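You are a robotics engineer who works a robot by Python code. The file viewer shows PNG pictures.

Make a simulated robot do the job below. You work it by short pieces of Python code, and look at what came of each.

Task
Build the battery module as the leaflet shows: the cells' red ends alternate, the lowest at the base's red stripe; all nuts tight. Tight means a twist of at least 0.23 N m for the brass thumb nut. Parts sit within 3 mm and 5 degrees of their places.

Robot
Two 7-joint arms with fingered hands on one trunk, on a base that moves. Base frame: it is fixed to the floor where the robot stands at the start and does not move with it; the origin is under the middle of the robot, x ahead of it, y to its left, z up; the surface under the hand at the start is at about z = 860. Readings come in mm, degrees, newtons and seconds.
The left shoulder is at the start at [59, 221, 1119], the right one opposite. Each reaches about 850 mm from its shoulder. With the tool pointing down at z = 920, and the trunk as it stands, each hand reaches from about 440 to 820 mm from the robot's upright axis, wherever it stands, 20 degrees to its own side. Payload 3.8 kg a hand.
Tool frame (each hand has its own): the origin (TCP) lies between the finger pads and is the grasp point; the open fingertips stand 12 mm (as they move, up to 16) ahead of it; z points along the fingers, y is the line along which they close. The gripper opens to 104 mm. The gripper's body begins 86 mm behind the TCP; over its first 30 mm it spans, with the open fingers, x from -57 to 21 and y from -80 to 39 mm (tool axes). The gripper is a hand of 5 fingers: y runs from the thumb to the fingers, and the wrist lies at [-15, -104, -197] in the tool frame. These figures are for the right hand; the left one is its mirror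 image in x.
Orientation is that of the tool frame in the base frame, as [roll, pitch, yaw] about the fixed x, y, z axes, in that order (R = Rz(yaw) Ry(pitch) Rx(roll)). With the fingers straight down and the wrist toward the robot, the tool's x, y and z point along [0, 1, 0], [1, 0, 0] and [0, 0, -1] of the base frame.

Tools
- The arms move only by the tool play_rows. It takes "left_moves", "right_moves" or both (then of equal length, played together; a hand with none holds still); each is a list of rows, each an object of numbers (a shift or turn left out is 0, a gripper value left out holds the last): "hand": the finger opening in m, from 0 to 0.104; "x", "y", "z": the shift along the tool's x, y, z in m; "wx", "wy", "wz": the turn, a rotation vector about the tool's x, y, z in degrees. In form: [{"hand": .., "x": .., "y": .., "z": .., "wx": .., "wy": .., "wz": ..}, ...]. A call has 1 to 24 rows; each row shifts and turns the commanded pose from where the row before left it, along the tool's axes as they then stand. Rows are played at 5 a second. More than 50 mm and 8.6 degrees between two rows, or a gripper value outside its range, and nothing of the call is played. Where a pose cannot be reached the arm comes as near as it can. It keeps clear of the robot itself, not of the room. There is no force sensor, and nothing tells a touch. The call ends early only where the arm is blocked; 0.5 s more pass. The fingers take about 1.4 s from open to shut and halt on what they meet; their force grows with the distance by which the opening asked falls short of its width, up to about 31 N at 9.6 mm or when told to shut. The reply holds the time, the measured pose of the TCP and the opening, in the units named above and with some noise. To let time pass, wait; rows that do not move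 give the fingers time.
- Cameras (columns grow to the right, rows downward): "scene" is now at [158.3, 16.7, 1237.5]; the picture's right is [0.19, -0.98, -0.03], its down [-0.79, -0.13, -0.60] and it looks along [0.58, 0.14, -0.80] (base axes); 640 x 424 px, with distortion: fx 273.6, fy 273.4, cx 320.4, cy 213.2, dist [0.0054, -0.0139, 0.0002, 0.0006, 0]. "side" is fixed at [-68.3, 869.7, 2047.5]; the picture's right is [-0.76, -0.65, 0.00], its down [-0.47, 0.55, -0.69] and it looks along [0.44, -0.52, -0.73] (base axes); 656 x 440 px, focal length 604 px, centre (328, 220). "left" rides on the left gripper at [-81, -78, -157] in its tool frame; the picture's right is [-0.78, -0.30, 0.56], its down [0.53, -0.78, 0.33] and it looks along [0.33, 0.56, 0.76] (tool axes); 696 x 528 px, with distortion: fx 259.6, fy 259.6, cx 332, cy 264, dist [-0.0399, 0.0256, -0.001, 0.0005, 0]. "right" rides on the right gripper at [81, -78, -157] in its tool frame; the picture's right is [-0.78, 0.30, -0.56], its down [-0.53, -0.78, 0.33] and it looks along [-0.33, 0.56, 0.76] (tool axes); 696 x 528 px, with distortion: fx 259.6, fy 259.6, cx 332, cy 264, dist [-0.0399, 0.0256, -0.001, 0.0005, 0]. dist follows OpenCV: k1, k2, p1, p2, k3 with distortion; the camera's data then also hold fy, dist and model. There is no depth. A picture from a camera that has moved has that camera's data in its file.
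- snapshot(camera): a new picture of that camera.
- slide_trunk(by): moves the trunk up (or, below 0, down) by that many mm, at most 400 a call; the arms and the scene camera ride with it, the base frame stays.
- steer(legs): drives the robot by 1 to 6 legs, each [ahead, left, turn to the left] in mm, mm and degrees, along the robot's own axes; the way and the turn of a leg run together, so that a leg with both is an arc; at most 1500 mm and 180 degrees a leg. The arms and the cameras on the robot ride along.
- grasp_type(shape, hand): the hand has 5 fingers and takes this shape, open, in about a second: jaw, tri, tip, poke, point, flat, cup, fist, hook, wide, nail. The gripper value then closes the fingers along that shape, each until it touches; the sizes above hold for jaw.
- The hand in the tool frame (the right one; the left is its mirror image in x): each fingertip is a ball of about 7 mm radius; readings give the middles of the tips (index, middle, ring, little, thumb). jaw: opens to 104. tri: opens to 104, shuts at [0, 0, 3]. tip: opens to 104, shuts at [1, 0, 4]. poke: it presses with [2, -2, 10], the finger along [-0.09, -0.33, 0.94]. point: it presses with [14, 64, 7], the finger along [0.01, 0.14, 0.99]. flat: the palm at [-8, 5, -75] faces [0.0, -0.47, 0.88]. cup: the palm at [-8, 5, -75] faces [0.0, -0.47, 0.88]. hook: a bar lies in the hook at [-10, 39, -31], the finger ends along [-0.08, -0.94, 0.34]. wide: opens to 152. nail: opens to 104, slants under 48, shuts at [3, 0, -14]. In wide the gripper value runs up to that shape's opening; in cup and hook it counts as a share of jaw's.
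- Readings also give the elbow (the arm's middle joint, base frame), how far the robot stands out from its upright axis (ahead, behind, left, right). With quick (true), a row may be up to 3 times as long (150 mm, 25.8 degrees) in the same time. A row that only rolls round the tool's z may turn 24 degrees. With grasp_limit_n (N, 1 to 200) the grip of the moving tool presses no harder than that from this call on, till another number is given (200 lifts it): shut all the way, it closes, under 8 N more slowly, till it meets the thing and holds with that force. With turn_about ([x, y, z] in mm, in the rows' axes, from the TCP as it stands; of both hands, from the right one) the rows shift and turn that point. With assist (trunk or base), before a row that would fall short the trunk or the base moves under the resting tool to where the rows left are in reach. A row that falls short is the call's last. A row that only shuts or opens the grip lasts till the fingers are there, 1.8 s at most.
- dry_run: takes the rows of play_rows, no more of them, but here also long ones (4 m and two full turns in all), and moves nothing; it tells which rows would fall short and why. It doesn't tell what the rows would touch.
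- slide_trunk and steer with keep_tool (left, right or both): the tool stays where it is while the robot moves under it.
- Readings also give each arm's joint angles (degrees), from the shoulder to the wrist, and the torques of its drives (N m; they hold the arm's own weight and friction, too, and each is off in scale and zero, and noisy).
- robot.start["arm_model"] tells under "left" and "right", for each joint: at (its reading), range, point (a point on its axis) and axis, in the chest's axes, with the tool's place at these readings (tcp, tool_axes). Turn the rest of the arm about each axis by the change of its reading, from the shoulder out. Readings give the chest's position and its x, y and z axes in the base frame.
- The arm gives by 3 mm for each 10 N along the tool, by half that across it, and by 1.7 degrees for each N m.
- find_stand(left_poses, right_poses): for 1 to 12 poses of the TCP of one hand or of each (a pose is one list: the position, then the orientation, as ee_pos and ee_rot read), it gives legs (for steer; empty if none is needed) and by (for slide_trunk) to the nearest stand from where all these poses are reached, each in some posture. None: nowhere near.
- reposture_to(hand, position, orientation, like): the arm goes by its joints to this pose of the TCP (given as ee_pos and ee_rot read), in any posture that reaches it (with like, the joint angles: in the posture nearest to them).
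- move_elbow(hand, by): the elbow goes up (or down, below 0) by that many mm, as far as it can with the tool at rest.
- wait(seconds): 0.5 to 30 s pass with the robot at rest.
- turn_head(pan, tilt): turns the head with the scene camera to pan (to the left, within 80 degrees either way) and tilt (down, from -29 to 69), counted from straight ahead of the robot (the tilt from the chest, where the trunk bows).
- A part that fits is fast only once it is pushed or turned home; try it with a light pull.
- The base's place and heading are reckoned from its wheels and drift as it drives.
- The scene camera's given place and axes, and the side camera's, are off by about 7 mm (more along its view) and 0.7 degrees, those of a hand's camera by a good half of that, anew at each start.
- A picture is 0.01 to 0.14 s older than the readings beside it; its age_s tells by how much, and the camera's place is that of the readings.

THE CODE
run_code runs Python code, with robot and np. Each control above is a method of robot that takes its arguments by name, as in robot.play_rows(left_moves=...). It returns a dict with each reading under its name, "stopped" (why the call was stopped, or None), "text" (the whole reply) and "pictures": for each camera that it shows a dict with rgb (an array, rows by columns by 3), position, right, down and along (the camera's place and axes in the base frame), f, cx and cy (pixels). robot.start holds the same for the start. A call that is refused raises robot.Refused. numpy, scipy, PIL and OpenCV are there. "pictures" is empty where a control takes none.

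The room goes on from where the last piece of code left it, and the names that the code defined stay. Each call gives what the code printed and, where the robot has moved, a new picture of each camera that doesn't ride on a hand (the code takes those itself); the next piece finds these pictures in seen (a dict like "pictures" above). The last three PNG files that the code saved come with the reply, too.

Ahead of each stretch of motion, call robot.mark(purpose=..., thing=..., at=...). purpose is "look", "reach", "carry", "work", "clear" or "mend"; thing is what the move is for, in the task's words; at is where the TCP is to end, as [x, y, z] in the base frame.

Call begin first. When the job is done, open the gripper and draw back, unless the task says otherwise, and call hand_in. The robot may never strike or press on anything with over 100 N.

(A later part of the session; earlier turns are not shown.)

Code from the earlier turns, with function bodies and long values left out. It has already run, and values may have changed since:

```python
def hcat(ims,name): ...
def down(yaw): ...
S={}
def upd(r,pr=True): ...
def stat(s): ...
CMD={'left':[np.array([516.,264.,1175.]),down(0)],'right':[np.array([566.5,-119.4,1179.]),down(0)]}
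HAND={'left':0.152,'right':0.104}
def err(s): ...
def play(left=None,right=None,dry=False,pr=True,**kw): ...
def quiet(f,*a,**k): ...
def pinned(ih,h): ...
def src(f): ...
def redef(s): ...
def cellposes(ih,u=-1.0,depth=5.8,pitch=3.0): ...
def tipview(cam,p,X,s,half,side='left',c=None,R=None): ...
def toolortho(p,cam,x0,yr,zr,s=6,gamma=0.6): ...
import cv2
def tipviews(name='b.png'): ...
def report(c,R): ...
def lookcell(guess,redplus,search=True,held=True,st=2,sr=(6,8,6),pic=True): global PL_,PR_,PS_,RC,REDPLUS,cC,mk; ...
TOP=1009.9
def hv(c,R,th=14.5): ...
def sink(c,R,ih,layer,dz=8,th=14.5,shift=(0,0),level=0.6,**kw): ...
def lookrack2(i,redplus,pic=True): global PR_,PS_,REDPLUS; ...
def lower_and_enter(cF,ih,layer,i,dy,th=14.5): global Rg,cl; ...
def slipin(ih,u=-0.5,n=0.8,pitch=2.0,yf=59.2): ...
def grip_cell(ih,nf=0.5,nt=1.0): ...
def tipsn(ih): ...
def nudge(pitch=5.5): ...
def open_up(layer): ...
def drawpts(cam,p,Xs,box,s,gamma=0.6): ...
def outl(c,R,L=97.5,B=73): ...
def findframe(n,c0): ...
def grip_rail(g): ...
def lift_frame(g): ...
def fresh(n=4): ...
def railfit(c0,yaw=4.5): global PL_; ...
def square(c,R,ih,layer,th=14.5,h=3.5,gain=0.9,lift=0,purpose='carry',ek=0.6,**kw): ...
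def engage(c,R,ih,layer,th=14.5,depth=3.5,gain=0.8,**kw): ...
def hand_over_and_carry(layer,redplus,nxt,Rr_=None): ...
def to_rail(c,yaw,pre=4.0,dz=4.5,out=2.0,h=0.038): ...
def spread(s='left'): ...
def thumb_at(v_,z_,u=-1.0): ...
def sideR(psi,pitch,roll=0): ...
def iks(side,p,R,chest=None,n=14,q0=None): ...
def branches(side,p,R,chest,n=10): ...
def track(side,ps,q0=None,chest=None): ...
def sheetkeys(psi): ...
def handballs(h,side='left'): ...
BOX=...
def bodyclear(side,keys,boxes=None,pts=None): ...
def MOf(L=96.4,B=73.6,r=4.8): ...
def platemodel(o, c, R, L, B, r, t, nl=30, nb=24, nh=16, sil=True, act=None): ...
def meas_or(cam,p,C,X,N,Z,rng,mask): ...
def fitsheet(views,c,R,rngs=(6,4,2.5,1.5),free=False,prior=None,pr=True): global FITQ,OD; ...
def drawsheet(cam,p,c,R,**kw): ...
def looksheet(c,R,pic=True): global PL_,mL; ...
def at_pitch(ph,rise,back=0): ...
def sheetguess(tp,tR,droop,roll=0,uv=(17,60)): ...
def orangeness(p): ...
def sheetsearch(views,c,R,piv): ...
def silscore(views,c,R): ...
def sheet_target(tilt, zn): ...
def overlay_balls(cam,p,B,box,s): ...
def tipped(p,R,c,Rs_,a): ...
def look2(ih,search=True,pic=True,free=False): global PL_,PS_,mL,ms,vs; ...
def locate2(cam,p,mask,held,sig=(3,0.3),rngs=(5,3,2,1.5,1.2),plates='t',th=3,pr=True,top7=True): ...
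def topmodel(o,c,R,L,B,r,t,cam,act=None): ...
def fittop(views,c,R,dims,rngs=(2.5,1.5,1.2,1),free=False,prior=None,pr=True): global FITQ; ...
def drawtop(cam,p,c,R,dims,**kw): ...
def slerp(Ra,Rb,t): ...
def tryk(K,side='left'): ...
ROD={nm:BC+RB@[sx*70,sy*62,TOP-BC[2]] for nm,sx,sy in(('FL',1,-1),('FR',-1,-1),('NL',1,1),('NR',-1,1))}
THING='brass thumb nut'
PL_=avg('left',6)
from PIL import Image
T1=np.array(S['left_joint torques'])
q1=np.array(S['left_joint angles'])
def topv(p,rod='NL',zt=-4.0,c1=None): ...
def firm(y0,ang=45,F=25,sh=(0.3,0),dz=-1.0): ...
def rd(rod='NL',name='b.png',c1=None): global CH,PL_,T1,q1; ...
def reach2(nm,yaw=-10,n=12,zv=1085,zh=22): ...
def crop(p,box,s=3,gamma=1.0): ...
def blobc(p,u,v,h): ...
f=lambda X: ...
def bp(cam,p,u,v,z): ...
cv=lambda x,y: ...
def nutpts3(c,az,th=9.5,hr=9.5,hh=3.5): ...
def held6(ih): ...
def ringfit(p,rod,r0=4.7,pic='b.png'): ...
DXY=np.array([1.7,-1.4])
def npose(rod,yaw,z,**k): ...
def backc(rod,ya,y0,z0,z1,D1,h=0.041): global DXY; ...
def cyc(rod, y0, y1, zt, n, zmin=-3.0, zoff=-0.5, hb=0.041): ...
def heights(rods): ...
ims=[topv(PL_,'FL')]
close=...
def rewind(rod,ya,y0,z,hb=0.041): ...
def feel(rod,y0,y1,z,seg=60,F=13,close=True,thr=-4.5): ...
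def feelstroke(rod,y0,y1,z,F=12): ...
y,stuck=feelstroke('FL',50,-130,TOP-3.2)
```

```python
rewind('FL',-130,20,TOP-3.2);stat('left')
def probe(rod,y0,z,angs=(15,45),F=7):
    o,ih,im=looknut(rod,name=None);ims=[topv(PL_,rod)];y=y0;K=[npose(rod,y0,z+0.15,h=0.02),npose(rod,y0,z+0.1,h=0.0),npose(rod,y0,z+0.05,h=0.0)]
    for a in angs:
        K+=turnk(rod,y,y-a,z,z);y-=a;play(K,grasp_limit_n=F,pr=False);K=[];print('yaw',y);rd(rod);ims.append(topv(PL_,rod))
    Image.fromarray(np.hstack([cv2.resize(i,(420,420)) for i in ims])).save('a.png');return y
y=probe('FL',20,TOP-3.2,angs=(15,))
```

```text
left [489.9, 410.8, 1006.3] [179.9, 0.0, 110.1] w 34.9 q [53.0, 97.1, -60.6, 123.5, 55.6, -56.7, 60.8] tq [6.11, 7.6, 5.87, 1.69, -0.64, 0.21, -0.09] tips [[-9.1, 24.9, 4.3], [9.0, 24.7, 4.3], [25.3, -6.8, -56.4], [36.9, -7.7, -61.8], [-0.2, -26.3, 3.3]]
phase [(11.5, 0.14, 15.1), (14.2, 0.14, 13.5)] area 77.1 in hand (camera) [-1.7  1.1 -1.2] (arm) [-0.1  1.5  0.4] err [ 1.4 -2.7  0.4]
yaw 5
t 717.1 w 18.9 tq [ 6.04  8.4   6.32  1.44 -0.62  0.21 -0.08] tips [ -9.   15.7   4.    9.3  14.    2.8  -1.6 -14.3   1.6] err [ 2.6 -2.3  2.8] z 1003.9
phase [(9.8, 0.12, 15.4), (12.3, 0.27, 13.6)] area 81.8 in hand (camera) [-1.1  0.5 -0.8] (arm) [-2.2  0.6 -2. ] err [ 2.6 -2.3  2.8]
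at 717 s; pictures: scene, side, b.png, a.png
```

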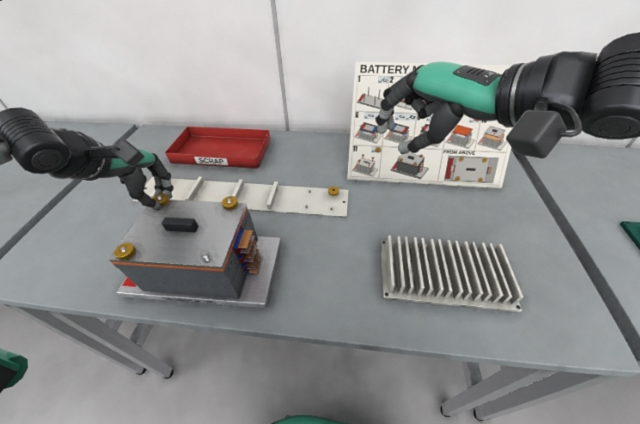

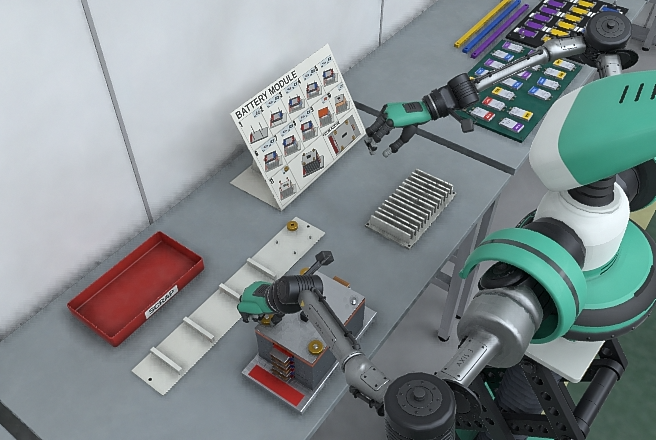

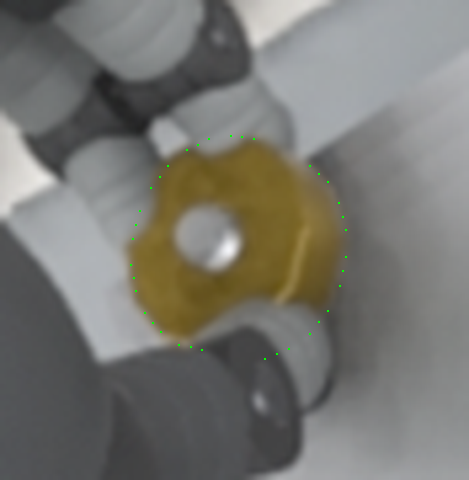

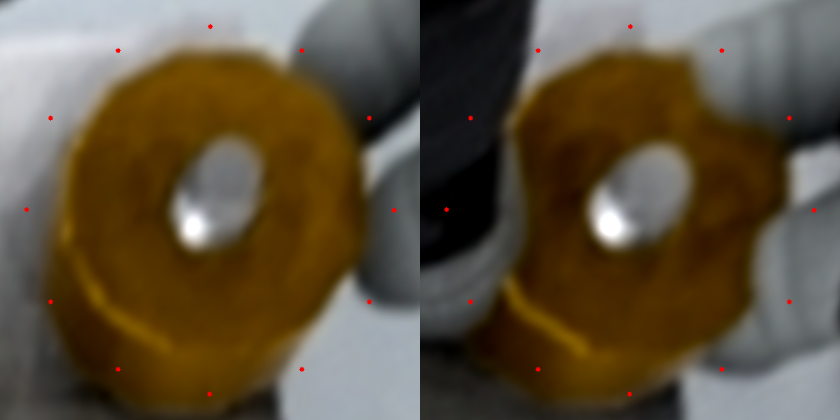

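```python
def tipsr(rod='FL',zt=-4):
    o,ih,im=quiet(looknut,rod,zt,4,None);t=np.array(S['left_fingertips'])[[0,1,4]]
    print('t',S['t'],'w',S['left_gripper_width'],'r',np.linalg.norm(t[:,:2]-ih[:2],axis=1).round(1),'tips',t.ravel(),'nut',ih.round(1),'phase',o,'z',S['left_ee_pos'][2]);return im
ims=[tipsr()]
r=robot.play_rows(left_moves=[dict(hand=0.0),dict(hand=0.0)],grasp_limit_n=3);upd(r,False);ims.append(tipsr());print(r['text'][:300])
hcat(ims,'a.png')
```

```text
t 717.1 w 18.9 r [17.1 17.  14.8] tips [ -9.   15.7   4.    9.3  14.    2.8  -1.6 -14.3   1.6] nut [-1.1  0.5 -0.8] phase [(10.8, 0.12, 15.4), (12.5, 0.26, 13.6)] z 1003.9
t 718.0 w 17.3 r [18.2 17.8 15.9] tips [-10.1  16.1   4.    9.4  14.    4.1  -2.3 -15.9   1.9] nut [-1.6  0.  -0.6] phase [(8.1, 0.11, 15.2), (11.1, 0.21, 13.5)] z 1004.5
t: 718.0
left_ee_pos: [492.2, 412.7, 1004.5]
left_ee_rot: [179.9, -0.2, 95.2]
left_gripper_width: 17.3
left_shape: tri
left_fingertips: [[-10.1, 16.1, 4.0], [9.4, 14.0, 4.1], [25.3, -6.5, -62.8], [36.3, -6.6, -68.2], [-2.3, -15.9, 1.9]]
left_joint angles: [52.1, 99.5, -60.7, 120.2, 66.9, -46.0, 39.0
at 718 s; pictures: scene, side, a.png
```

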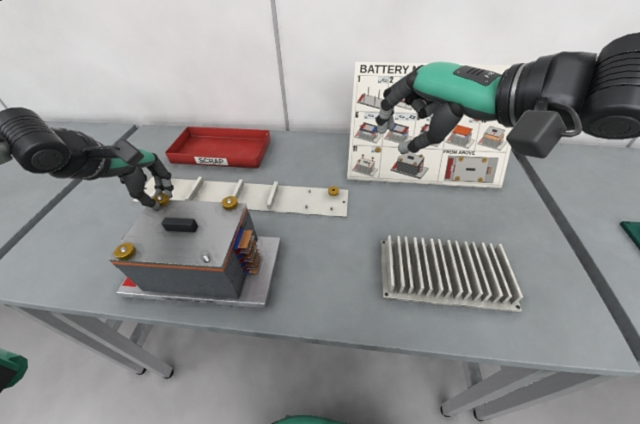

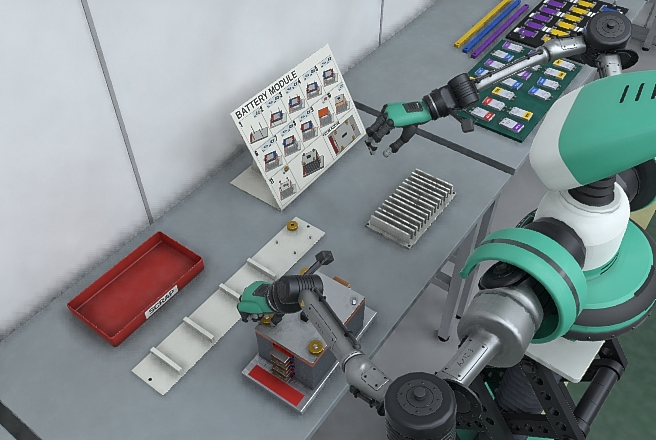

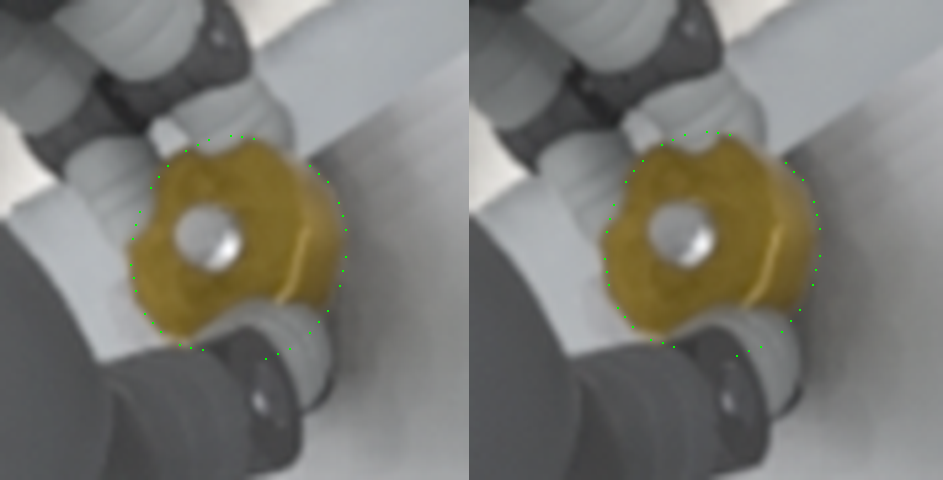

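```python
p0=CMD['left'][0].copy();R0_=CMD['left'][1];g=p0+R0_@[-1.2,0,-1.5]
play([dict(p=p0+[0,0,0.1],h=0.038,n=1),dict(p=g,n=1)],grasp_limit_n=6,pr=False);ims=[tipsr()]
play([dict(p=g+[0,0,0.1],h=0.031,n=1),dict(p=g+[0,0,0.05],h=0.027,n=1),dict(p=g+[0,0,0.1],h=0.023,n=1),dict(p=g,n=1)],pr=False);ims.append(tipsr())
hcat(ims,'a.png')
```

```text
t 720.5 w 39.0 r [28.3 29.2 26.7] tips [ -9.7  26.1   4.5   9.   26.4   4.4  -0.2 -27.6   2.8] nut [-1.2 -0.9  0.2] phase [(12.1, 0.12, 15.1), (10.5, 0.17, 13.3)] z 1007.1
t 722.4 w 25.6 r [21.6 22.9 17.5] tips [ -8.6  19.6   3.8   9.5  19.8   3.8  -0.2 -18.1   3.8] nut [-1.  -0.6  0.5] phase [(10.5, 0.1, 15.0), (11.0, 0.21, 13.3)] z 1007.4
at 722 s; pictures: scene, side, a.png
```

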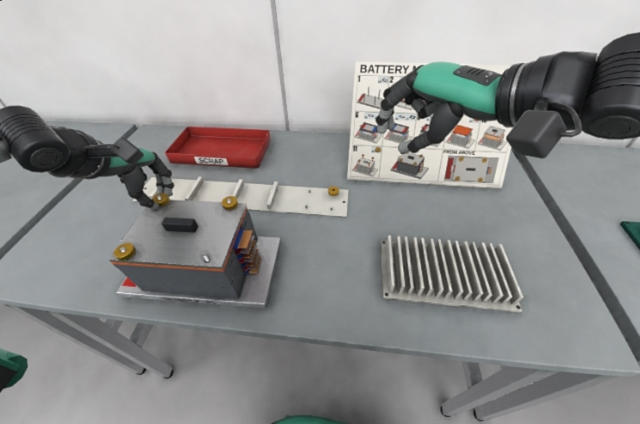

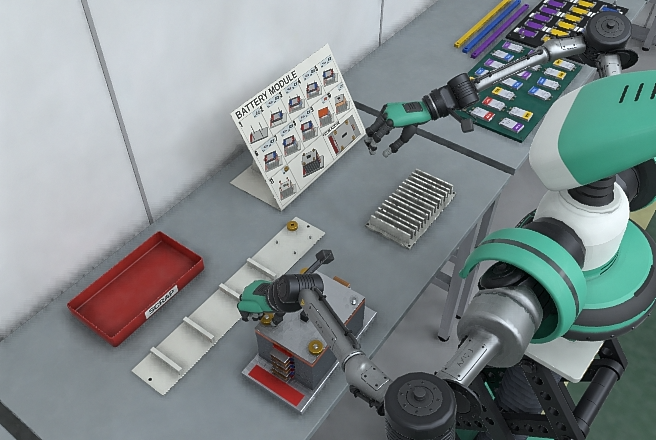

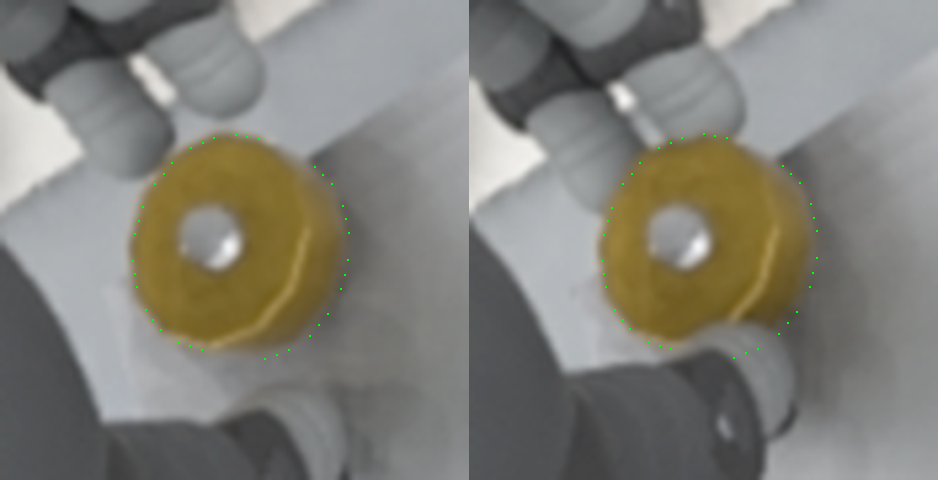

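```python
ims=[]
for h,F in ((0.0,6),(0.0,14)):
    r=robot.play_rows(left_moves=[dict(hand=h),dict(hand=h)],grasp_limit_n=F);upd(r,False);HAND['left']=h;print(F,end=' ');ims.append(tipsr())
hcat(ims,'a.png')
```

```text
6 t 723.1 w 25.5 r [21.2 22.3 18. ] tips [ -8.6  19.6   3.8   9.5  19.8   3.8  -0.2 -18.1   3.8] nut [-0.6 -0.1  1.2] phase [(11.0, 0.13, 15.2), (10.6, 0.23, 13.4)] z 1007.4
14 t 724.0 w 23.5 r [20.2 21.4 17.2] tips [ -8.8  18.3   4.3   8.9  19.1   4.6  -0.7 -17.3   1.8] nut [-0.5 -0.1  1.3] phase [(8.3, 0.12, 15.1), (11.2, 0.24, 13.4)] z 1007.4
at 724 s; pictures: scene, side, a.png
```

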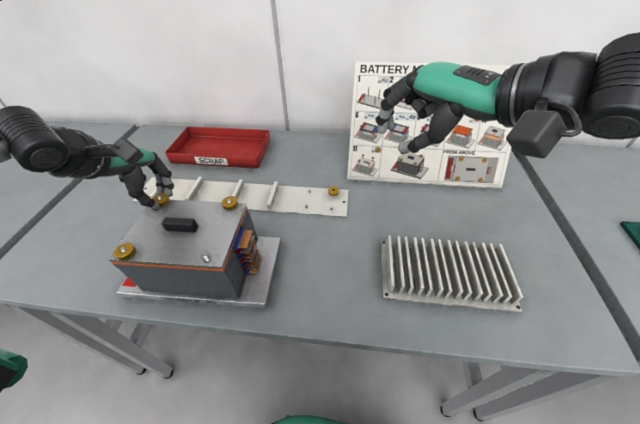

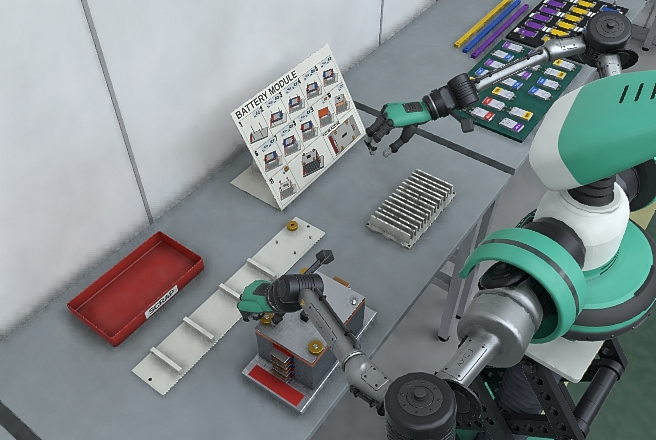

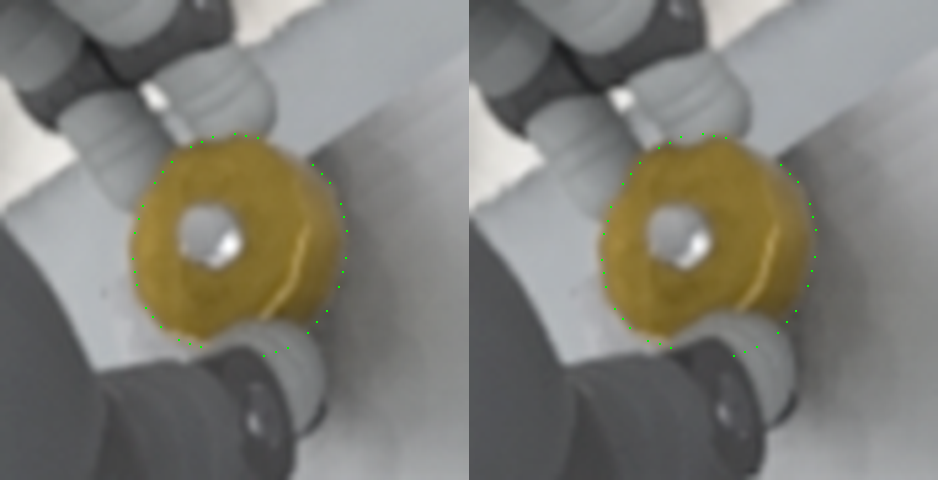

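```python
ims=[]
for h,F in ((0.0,22),):
    r=robot.play_rows(left_moves=[dict(hand=h),dict(hand=h)],grasp_limit_n=F);upd(r,False);HAND['left']=h;print(F,end=' ');ims.append(tipsr())
T0=np.array(S['left_joint torques']);print(T0)
hcat(ims,'a.png')
```

```text
22 t 724.5 w 22.4 r [20.3 20.9 17.1] tips [ -8.8  18.3   4.3   8.3  18.8   4.3  -0.9 -17.3   2.8] nut [-0.4 -0.2  1.2] phase [(8.8, 0.13, 15.0), (12.7, 0.27, 13.4)] z 1007.3
[ 7.    8.26  7.01  1.35 -0.54  0.3  -0.11]
at 725 s; pictures: scene, side, a.png
```

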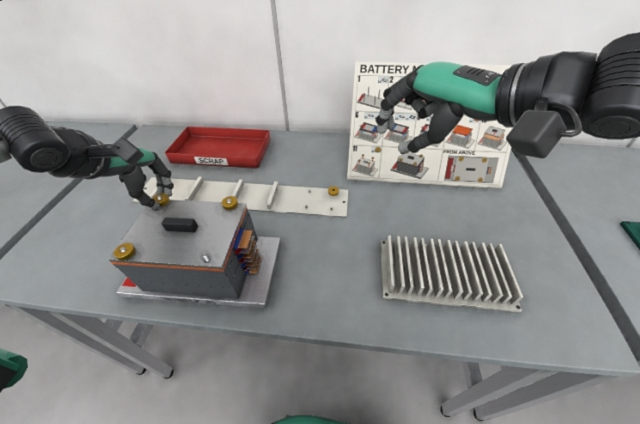

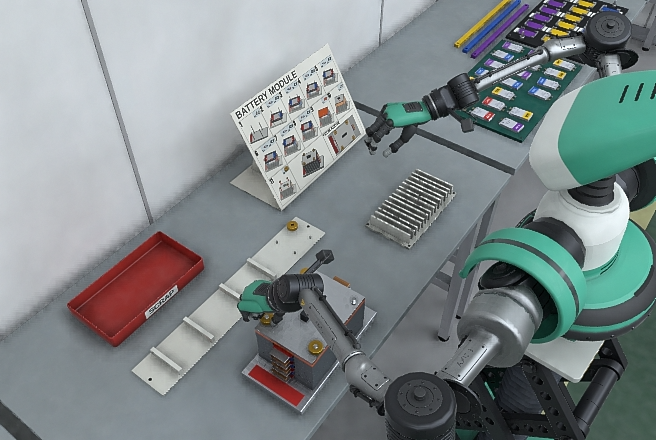

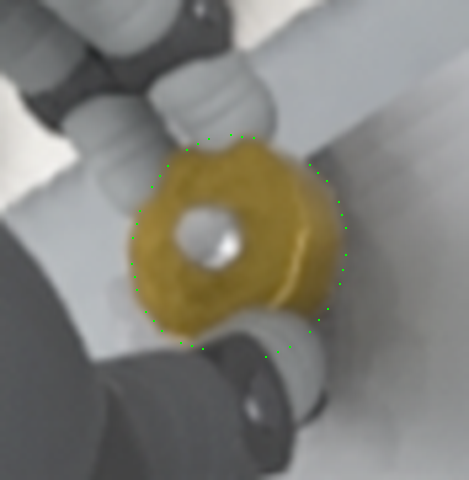

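```python
def tw(y,ang,sx=0.0,n=None):
    p0=CMD['left'][0].copy();n=n or int(np.ceil(ang/23.5));K=[];p=p0
    for i in range(1,n+1): R=down(y-ang*i/n);p=p+R@[sx/n,0,0];K.append(dict(p=p,R=R,n=1))
    play(K,pr=False);return y-ang
y=tw(5,23,-1.0);rd('FL');w=wrench(T1-T0,q1,ROD['FL']-[0,0,7]);im=tipsr()
```

```text
t 725.2 w 20.8 tq [ 6.81  5.92  6.43  4.17  0.83  0.45 -0.05] tips [ -9.3  19.2   4.3   8.6  16.    2.5  -5.9 -17.1   2.7] err [ 3.8 -1.6  1.3] z 1006.9
phase [(9.7, 0.14, 14.9), (11.8, 0.08, 13.5)] area 81.6 in hand (camera) [-2.2  0.4  1.7] (arm) [-2.  -0.7  1. ] err [ 3.8 -1.6  1.3]
F [-1.4 -6.7  0.3] M [-0.06 -0.01 -0.27] +- 0.1 res [ 0.01  0.79 -0.47 -0.68  0.17  0.06 -0.03]
t 725.2 w 20.8 r [20.1 18.9 17.9] tips [ -9.3  19.2   4.3   8.6  16.    2.5  -5.9 -17.1   2.7] nut [-2.2  0.4  1.7] phase [(9.5, 0.15, 15.0), (12.1, 0.11, 13.6)] z 1006.9
at 725 s; pictures: scene, side, b.png
```

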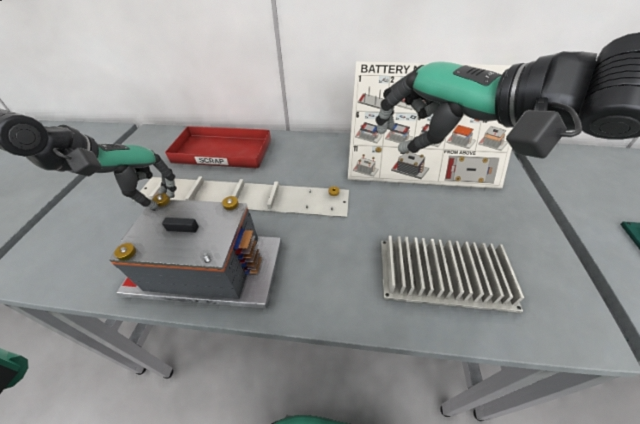

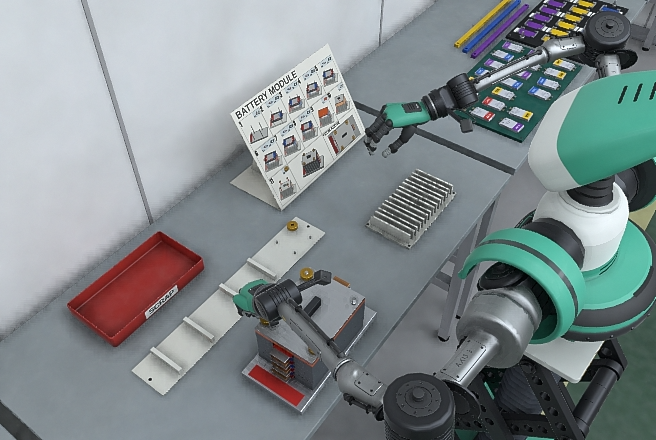

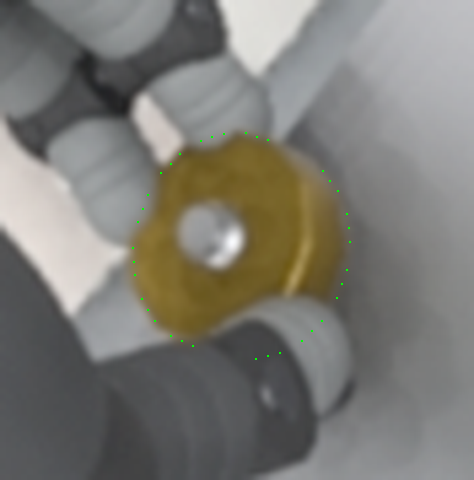

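```python
p0=CMD['left'][0].copy();K=[];p=p0
for i in (1,2): R=down(y-7*i);p=p+R@[-1.5,0,0];K.append(dict(p=p,R=R,n=1))
y-=14
play(K,grasp_limit_n=28,pr=False);rd('FL');w=wrench(T1-T0,q1,ROD['FL']-[0,0,7]);im=tipsr()
```

```text
t 726.1 w 19.3 tq [ 5.57  3.61  5.85  8.51  2.34 -0.91  0.2 ] tips [ -6.4  20.9   4.2   9.4  13.8   3.6  -3.3 -16.2   2. ] err [10.  -4.   1.5] z 1006.7
phase [(13.7, 0.15, 14.4), (8.6, 0.11, 13.5)] area 83.6 in hand (camera) [-4.2  0.6  1. ] (arm) [-5.8  1.1  0.8] err [10.1 -3.8  1.5]
F [ -6.6 -14.1   1.8] M [-0.04 -0.02 -0.42] +- 0.1 res [-0.54  1.1  -0.37 -0.28  0.13  0.06 -0.03]
t 726.1 w 19.3 r [20.4 19.  16.8] tips [ -6.4  20.9   4.2   9.4  13.8   3.6  -3.3 -16.2   2. ] nut [-4.3  0.6  1. ] phase [(13.7, 0.14, 14.4), (8.7, 0.11, 13.5)] z 1006.7
at 726 s; pictures: scene, side, b.png
```

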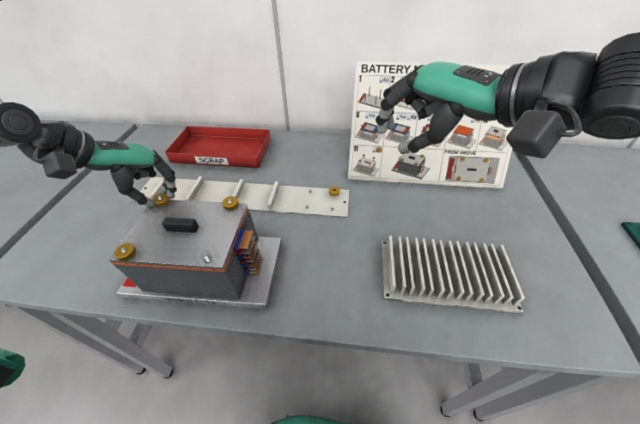

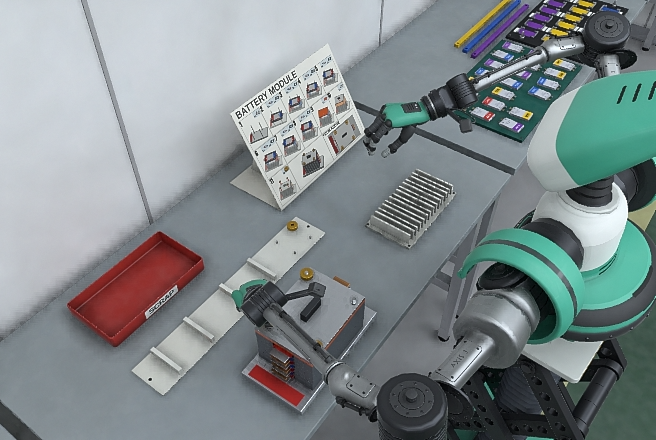

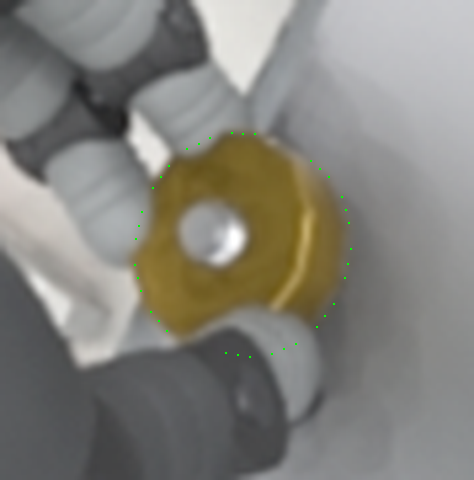

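```python
robot.mark(purpose='clear',thing=THING,at=[492,411,1008])
p0,R0_=CMD['left']
play([dict(p=p0+R0_@[4,0,0],h=0.036,n=1),dict(p=p0+R0_@[5,0,-0.5],h=0.043,n=1)],pr=False);stat('left')
w=wrench(T1-np.array(S['left_joint torques']),q1,ROD['FL']-[0,0,7]);im=tipsr();im.save('a.png')
```

```text
left [492.5, 411.9, 1007.2] [179.8, 0.1, 58.3] w 41.1 q [53.3, 96.8, -60.7, 106.9, 108.8, -45.2, -29.1] tq [7.88, 8.21, 7.1, 1.61, 0.05, 0.52, -0.08] tips [[-7.9, 29.6, 4.0], [9.9, 27.8, 4.4], [24.9, -6.5, -61.6], [35.8, -6.8, -67.8], [-2.2, -28.9, 3.1]]
F [ -6.8 -12.3   0.3] M [ 0.01 -0.01 -0.34] +- 0.1 res [-0.76  0.37  0.25  0.31 -0.02  0.01  0.  ]
t 727.2 w 41.1 r [31.4 29.8 28.5] tips [ -7.9  29.6   4.    9.9  27.8   4.4  -2.2 -28.9   3.1] nut [ 0.7 -0.6  2. ] phase [(10.6, 0.17, 15.1), (10.9, 0.19, 13.3)] z 1007.2
at 727 s; pictures: scene, side, a.png
```

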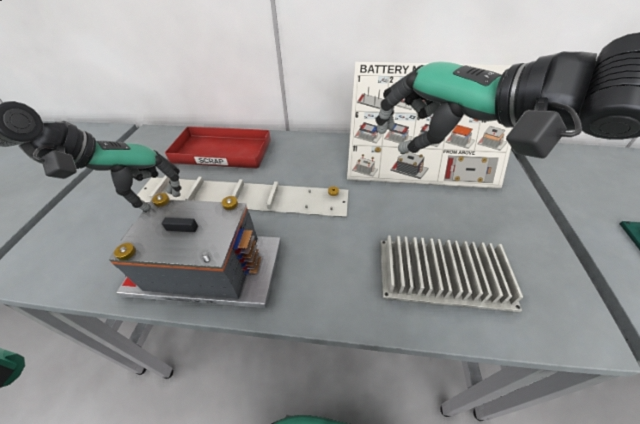

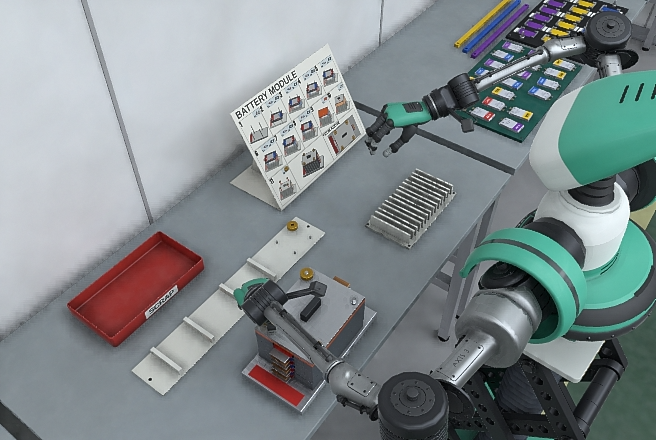

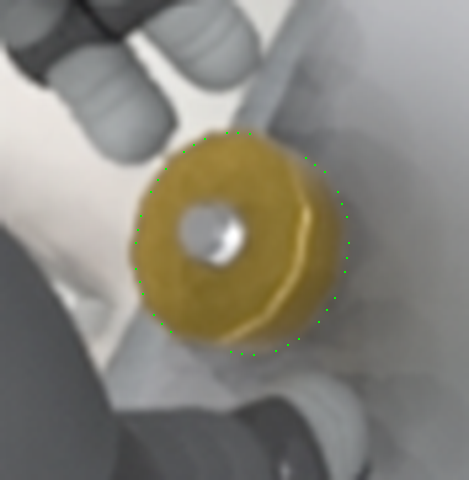

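```python
DONE=['FR','NL','FL'];BOX['nutFL']=(ROD['FL']+[0,0,-11.0],np.eye(3),[13,13,6.5])
def hop(rod,yaw,z,n=5,zu=16,h=0.042):
    p0,Ra=CMD['left'];k=npose(rod,yaw,z);g=k['p'];d=(g-p0)[:2]
    return [dict(p=np.r_[p0[:2],TOP+6],h=0.044,n=1),dict(p=np.r_[p0[:2]+0.04*d,TOP+zu],n=1),dict(p=np.r_[g[:2]-0.02*d,TOP+zu],via=np.r_[p0[:2]+0.5*d,TOP+zu+14],R=k['R'],n=n),dict(p=np.r_[g[:2],TOP+6],h=h,n=1),dict(p=g,h=0.039,n=1)],g
K,g=hop('FR',5,TOP-2.2,n=5);print(maxstep(K),tryk(K+turnk('FR',5,-40,TOP-2,TOP-2)));bodyclear('left',K[1:3])
robot.mark(purpose='reach',thing=THING,at=g.round(1).tolist())
play(K,grasp_limit_n=6);stat('left');im=tipsr('FR');im.save('a.png');print(axisc(PL_,'FR',-4)[1])
V=heights(['FL','NL'])
```

```text
(np.float64(27.0), np.float64(7.4)) (11, 'every row is in reach')
left {'module': (22.2, 5), 'tabs': (39.1, 5), 'base': (136.0, 0), 'handle': (24.9, 4), 'table': (156.2, 0), 'nutFR': (14.3, 5), 'nutNL': (83.6, 0), 'tray': (283.0, 0), 'board': (172.8, 5), 'nutFL': (11.2, 0), 'rods': (13.8, 0)}
left t 729.5 n 9 at [506.7, 273.3, 1007.4] err [-1.05  1.57 -0.3 ] [0.0, -0.0, 0.0] w 40.4 q [56.0, 79.2, -60.1, 128.7, 49.9, -68.0, 59.5]
left [506.7, 273.3, 1007.4] [180.0, 0.0, 95.0] w 40.4 q [56.0, 79.2, -60.1, 128.7, 49.9, -68.0, 59.5] tq [8.91, 5.93, 6.39, 3.04, -0.88, 0.38, -0.04] tips [[-8.1, 27.9, 4.2], [8.9, 25.6, 3.9], [24.8, -7.3, -56.0], [36.3, -7.6, -62.6], [0.0, -25.2, 2.6]]
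t 729.5 w 40.4 r [29.1 28.2 24.7] tips [ -8.1  27.9   4.2   8.9  25.6   3.9   0.  -25.2   2.6] nut [-1.8 -0.5  0.6] phase [(17.9, 0.1, 15.3), (17.2, 0.14, 13.2)] z 1007.4
72.25
FL [ 0.    0.   -4.24] 87 0.27
NL [ 0.    0.   -3.52] 87 0.36
at 729 s; pictures: scene, side, a.png
```

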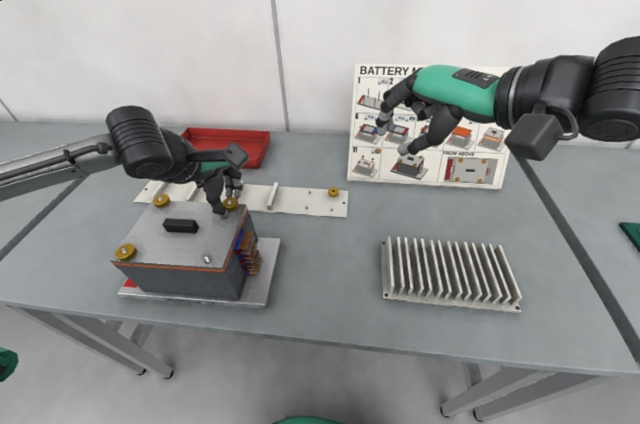

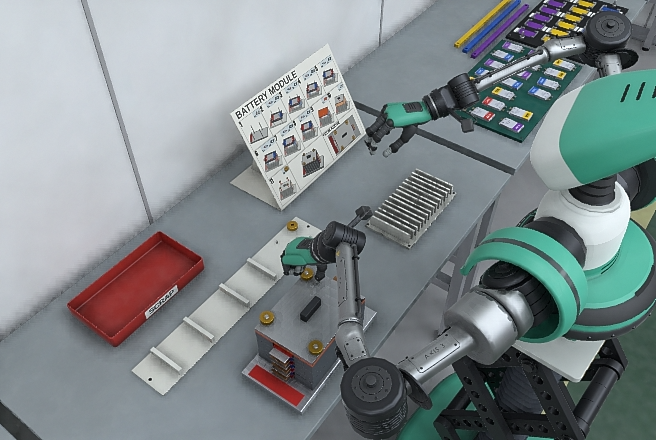

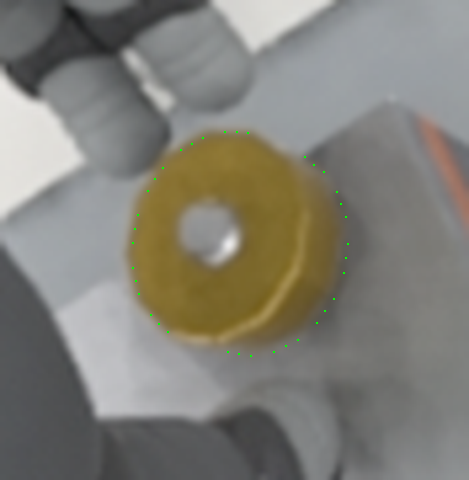

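```python
def softclose(sh=(0,0,0),F=14):
    p0,R0_=CMD['left'];g=p0+R0_@np.array(sh,float)
    play([dict(p=g+[0,0,0.15],h=0.035,n=1),dict(p=g+[0,0,0.1],h=0.031,n=1),dict(p=g+[0,0,0.05],h=0.027,n=1),dict(p=g+[0,0,0.1],h=0.023,n=1),dict(p=g,n=1)],grasp_limit_n=6,pr=False)
    r=robot.play_rows(left_moves=[dict(hand=0.0)],grasp_limit_n=F);upd(r,False);HAND['left']=0.0
robot.mark(purpose='work',thing=THING,at=[506,272,1007])
softclose((-2.0,-0.3,0),F=16);ims=[tipsr('FR')];T0=np.array(S['left_joint torques'])
y=tw(5,15,0);rd('FR');w=wrench(T1-T0,q1,ROD['FR']-[0,0,7]);ims.append(tipsr('FR'));hcat(ims,'a.png')
```

```text
t 732.7 w 22.0 r [20.6 20.  16.8] tips [ -8.9  18.4   3.8   8.7  18.1   3.9  -0.4 -16.8   2.8] nut [ 0.3 -0.   1.2] phase [(16.3, 0.09, 15.4), (14.3, 0.2, 13.3)] z 1007.5
t 733.6 w 21.5 tq [ 9.43  3.94  6.72  3.44 -0.24  1.15 -0.06] tips [ -7.7  19.4   4.   10.9  16.6   3.3  -1.9 -16.7   2.6] err [ 2.2 -0.7  0.4] z 1007.3
phase [(9.7, 0.08, 15.4), (8.7, 0.17, 13.3)] area 76.6 in hand (camera) [ 0.3 -0.2  1.5] (arm) [-0.2 -1.3  1.4] err [ 2.2 -0.7  0.4]
F [ 0.8 -2.2 -0.7] M [-0.03  0.02 -0.17] +- 0.09 res [ 0.01  0.09  0.18 -0.58  0.09  0.02 -0.01]
t 733.6 w 21.5 r [21.2 19.8 16.7] tips [ -7.7  19.4   4.   10.9  16.6   3.3  -1.9 -16.7   2.6] nut [ 0.3 -0.2  1.5] phase [(8.0, 0.08, 15.4), (8.7, 0.16, 13.3)] z 1007.3
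at 734 s; pictures: scene, side, b.png, a.png
```

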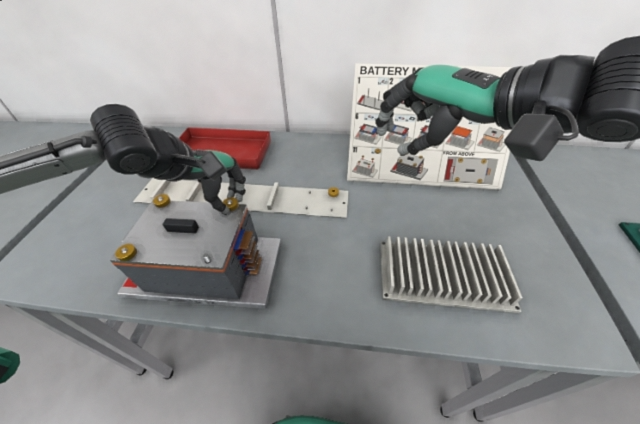

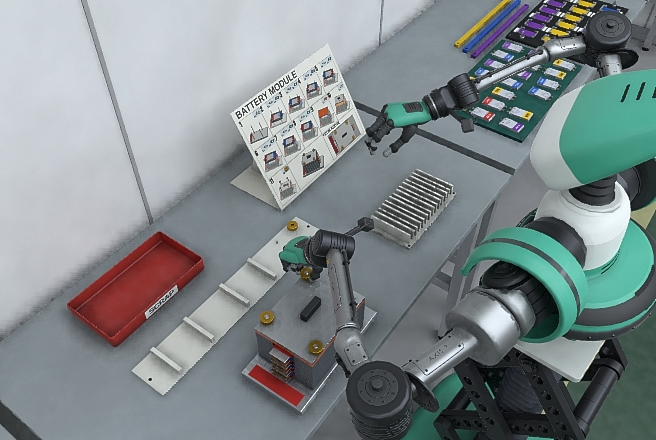

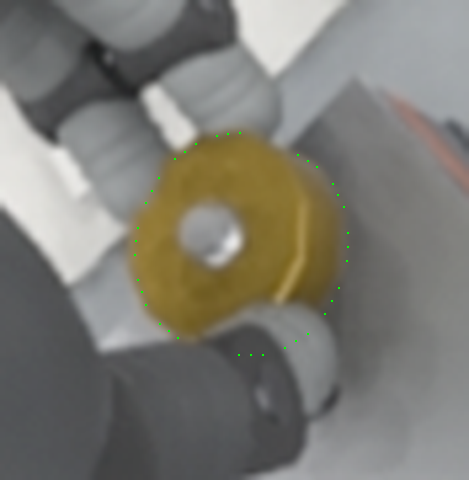

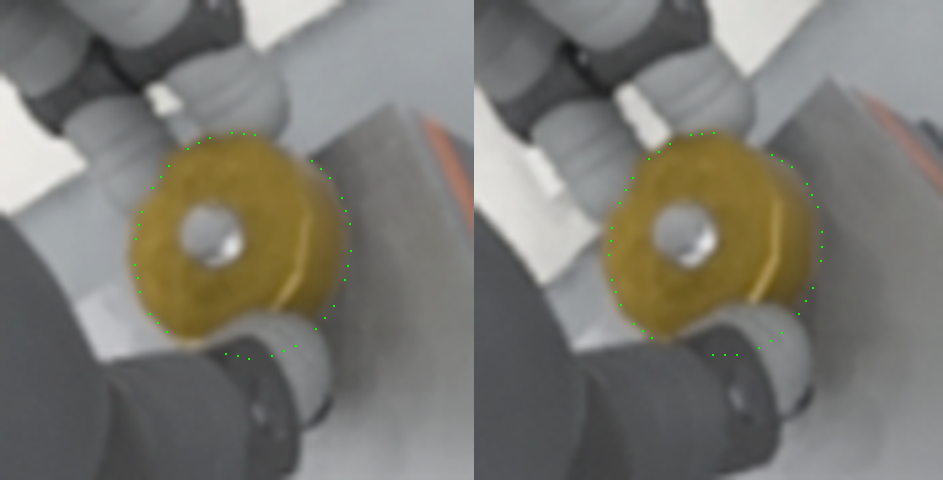

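```python
def tw2(y,ang,sx,F,n=2):
    p=CMD['left'][0].copy();K=[]
    for i in range(1,n+1): R=down(y-ang*i/n);p=p+R@[sx/n,0,0];K.append(dict(p=p,R=R,n=1))
    play(K,grasp_limit_n=F,pr=False);return y-ang
y=tw2(y,16,-1.0,22);rd('FR');w=wrench(T1-T0,q1,ROD['FR']-[0,0,7])
```

```text
t 734.3 w 21.0 tq [8.18 3.76 6.34 4.81 0.59 1.35 0.  ] tips [ -8.4  19.4   3.5   9.   17.8   3.6  -0.6 -16.9   2.6] err [ 3.5 -1.2  0.6] z 1007.1
phase [(20.6, 0.15, 15.3), (22.8, 0.2, 13.3)] area 77.0 in hand (camera) [ 0.1 -0.4  1.1] (arm) [-1.2 -1.4  1.2] err [ 3.5 -1.2  0.6]
F [-1.1 -5.2 -0.3] M [-0.08  0.02 -0.28] +- 0.1 res [-0.93  1.39  0.11 -0.96  0.18  0.09 -0.02]
at 734 s; pictures: scene, side, b.png
```

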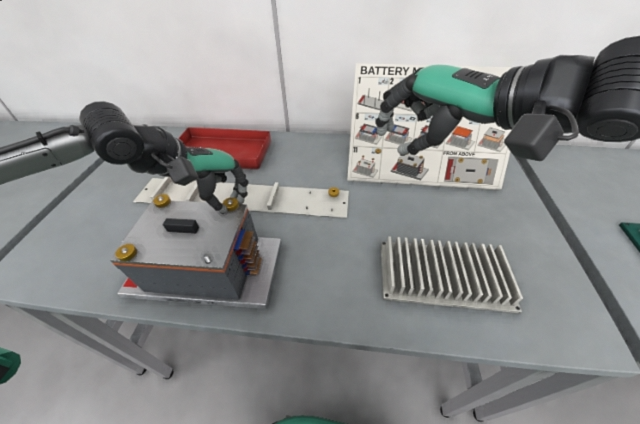

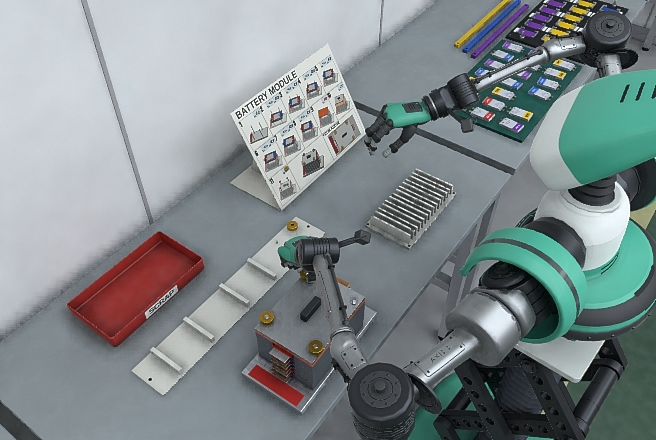

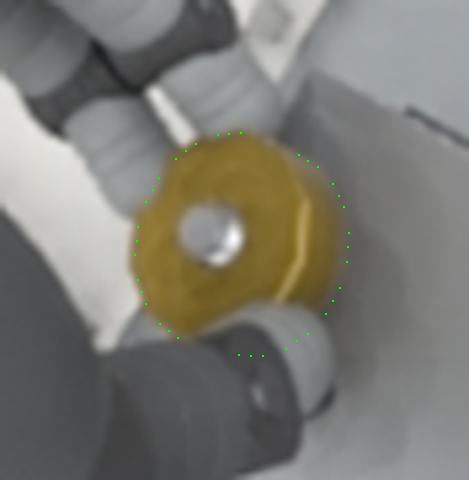

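```python
print(tryk(turnk('FR',y,-130,TOP-2.2,TOP-2.2)))
p=CMD['left'][0]+down(y)@[1.0,0,0]
def stepk(rod,y,ang,z,F):
    play(turnk(rod,y,y-ang,z,z),grasp_limit_n=F,pr=False);return y-ang
OFFN=(ROD['FR']+np.r_[DXY,0]-p)@down(y);OFFN[2]=0;print(OFFN)
y=stepk('FR',y,45,TOP-2.4,14);o=rd('FR')
```

```text
(5, 'every row is in reach')
[1.69 1.59 0.  ]
t 735.2 w 22.3 tq [ 9.35  4.19  5.89  5.15  1.32 -0.6  -0.08] tips [ -9.4  20.7   3.3   9.8  16.6   3.9  -2.6 -16.6   3.2] err [ 2.3 -1.7  0.9] z 1006.6
phase [(20.0, 0.13, 15.2), (23.3, 0.15, 13.2)] area 75.2 in hand (camera) [-1.7 -0.7 -0.4] (arm) [-3.8  0.6  0.7] err [ 2.3 -1.7  0.9]
at 735 s; pictures: scene, side, b.png
```

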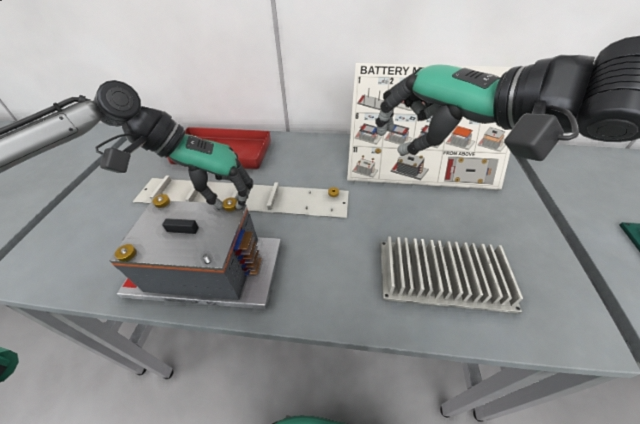

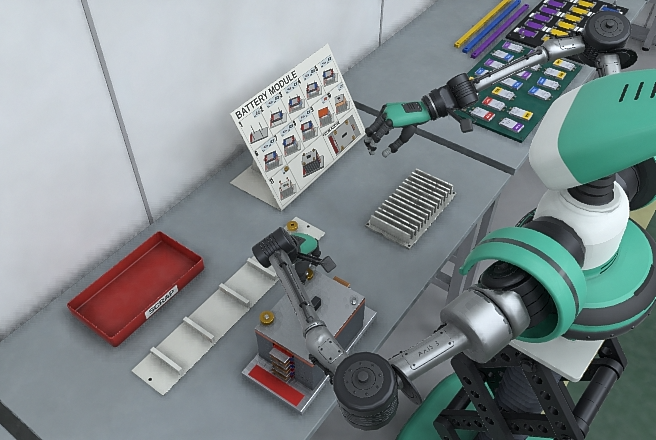

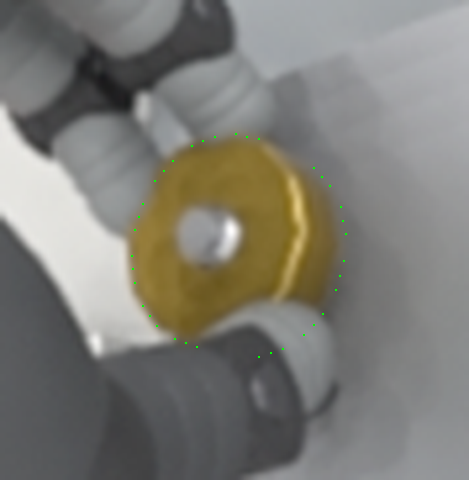

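```python
r=robot.play_rows(left_moves=[dict(hand=0.0)],grasp_limit_n=23);upd(r,False)
y=tw2(y,15,-1.5,23);o=rd('FR');im=tipsr('FR')
```

```text
t 736.6 w 20.2 tq [12.77  4.06  7.21  3.91  0.99  0.23 -0.13] tips [ -8.   15.7   2.9   8.7  19.4   3.4  -0.6 -16.7   3.7] err [-1.5 -1.2  0.4] z 1007.1
phase [(15.1, 0.16, 15.6), (17.0, 0.14, 13.2)] area 73.8 in hand (camera) [ 4.3 -0.6  1.6] (arm) [1.2 0.5 1.2] err [-1.5 -1.3  0.4]
t 736.6 w 20.2 r [20.4 20.5 16.8] tips [ -8.   15.7   2.9   8.7  19.4   3.4  -0.6 -16.7   3.7] nut [ 4.3 -0.6  1.6] phase [(14.7, 0.15, 15.6), (16.9, 0.15, 13.2)] z 1007.1
at 737 s; pictures: scene, side, b.png
```

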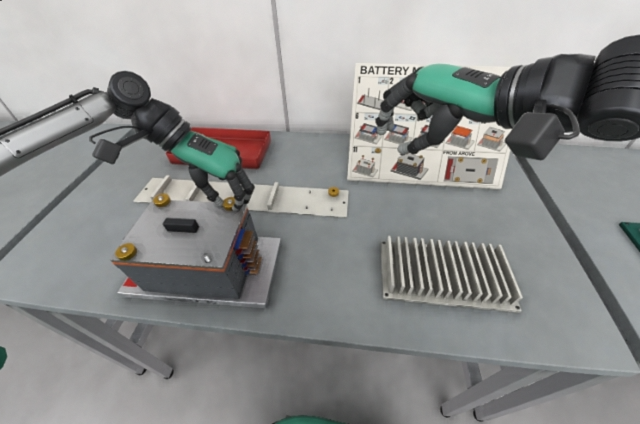

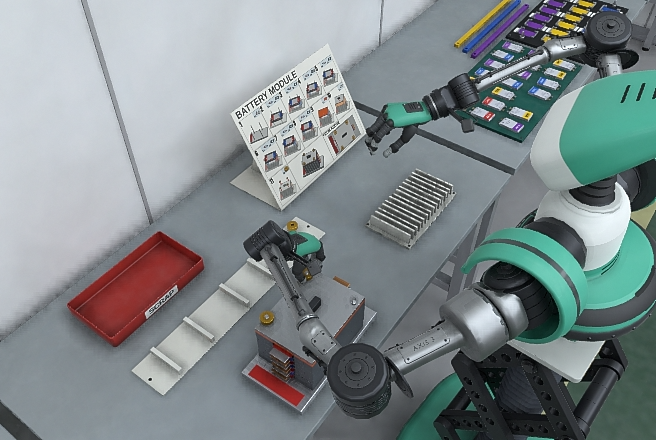

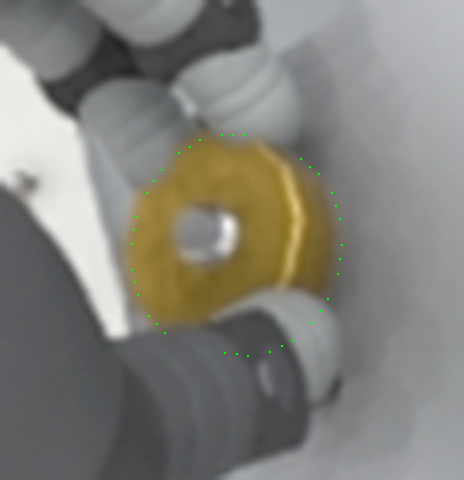

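```python
p0,R0_=CMD['left'];OFFN=(ROD['FR']+np.r_[DXY,0]-p0)@R0_;OFFN[2]=0;print(OFFN)
play([dict(p=p0+[0,0,0.1],h=0.041,n=1)],grasp_limit_n=6,pr=False)
K=windto('FR',y,30,-2.3,(-0.3,1.6,0)) if False else None
def wind(rod,ya,y0,z,off,h=0.041):
    global OFFN
    o0=OFFN.copy();za=CMD['left'][0][2]
    for n in range(max(1,int(np.ceil(abs(y0-ya)/23))),30):
        K=[]
        for i in range(1,n+1): OFFN=o0+(np.array(off)-o0)*i/n;K.append(npose(rod,ya+(y0-ya)*i/n,za+(z-za)*i/n,h=h))
        d,a=maxstep(K)
        if a<=8.5 or d<=1.5: break
    K[-1]['h']=0.037;return K
K=wind('FR',y,40,TOP-2.3,(-0.3,1.6,0));print(tryk(K));play(K,pr=False);y=40;im=tipsr('FR');im.save('a.png');print(axisc(PL_,'FR',-4)[1])
```

```text
[3.54 1.   0.  ]
(6, 'every row is in reach')
t 740.5 w 36.9 r [27.7 26.6 25.5] tips [ -9.   25.6   3.6   8.5  25.4   3.8   0.9 -25.7   3.7] nut [ 1.2 -0.2  1.5] phase [(14.8, 0.11, 15.4), (13.7, 0.17, 13.0)] z 1006.7
72.13888888888889
at 741 s; pictures: scene, side, a.png
```

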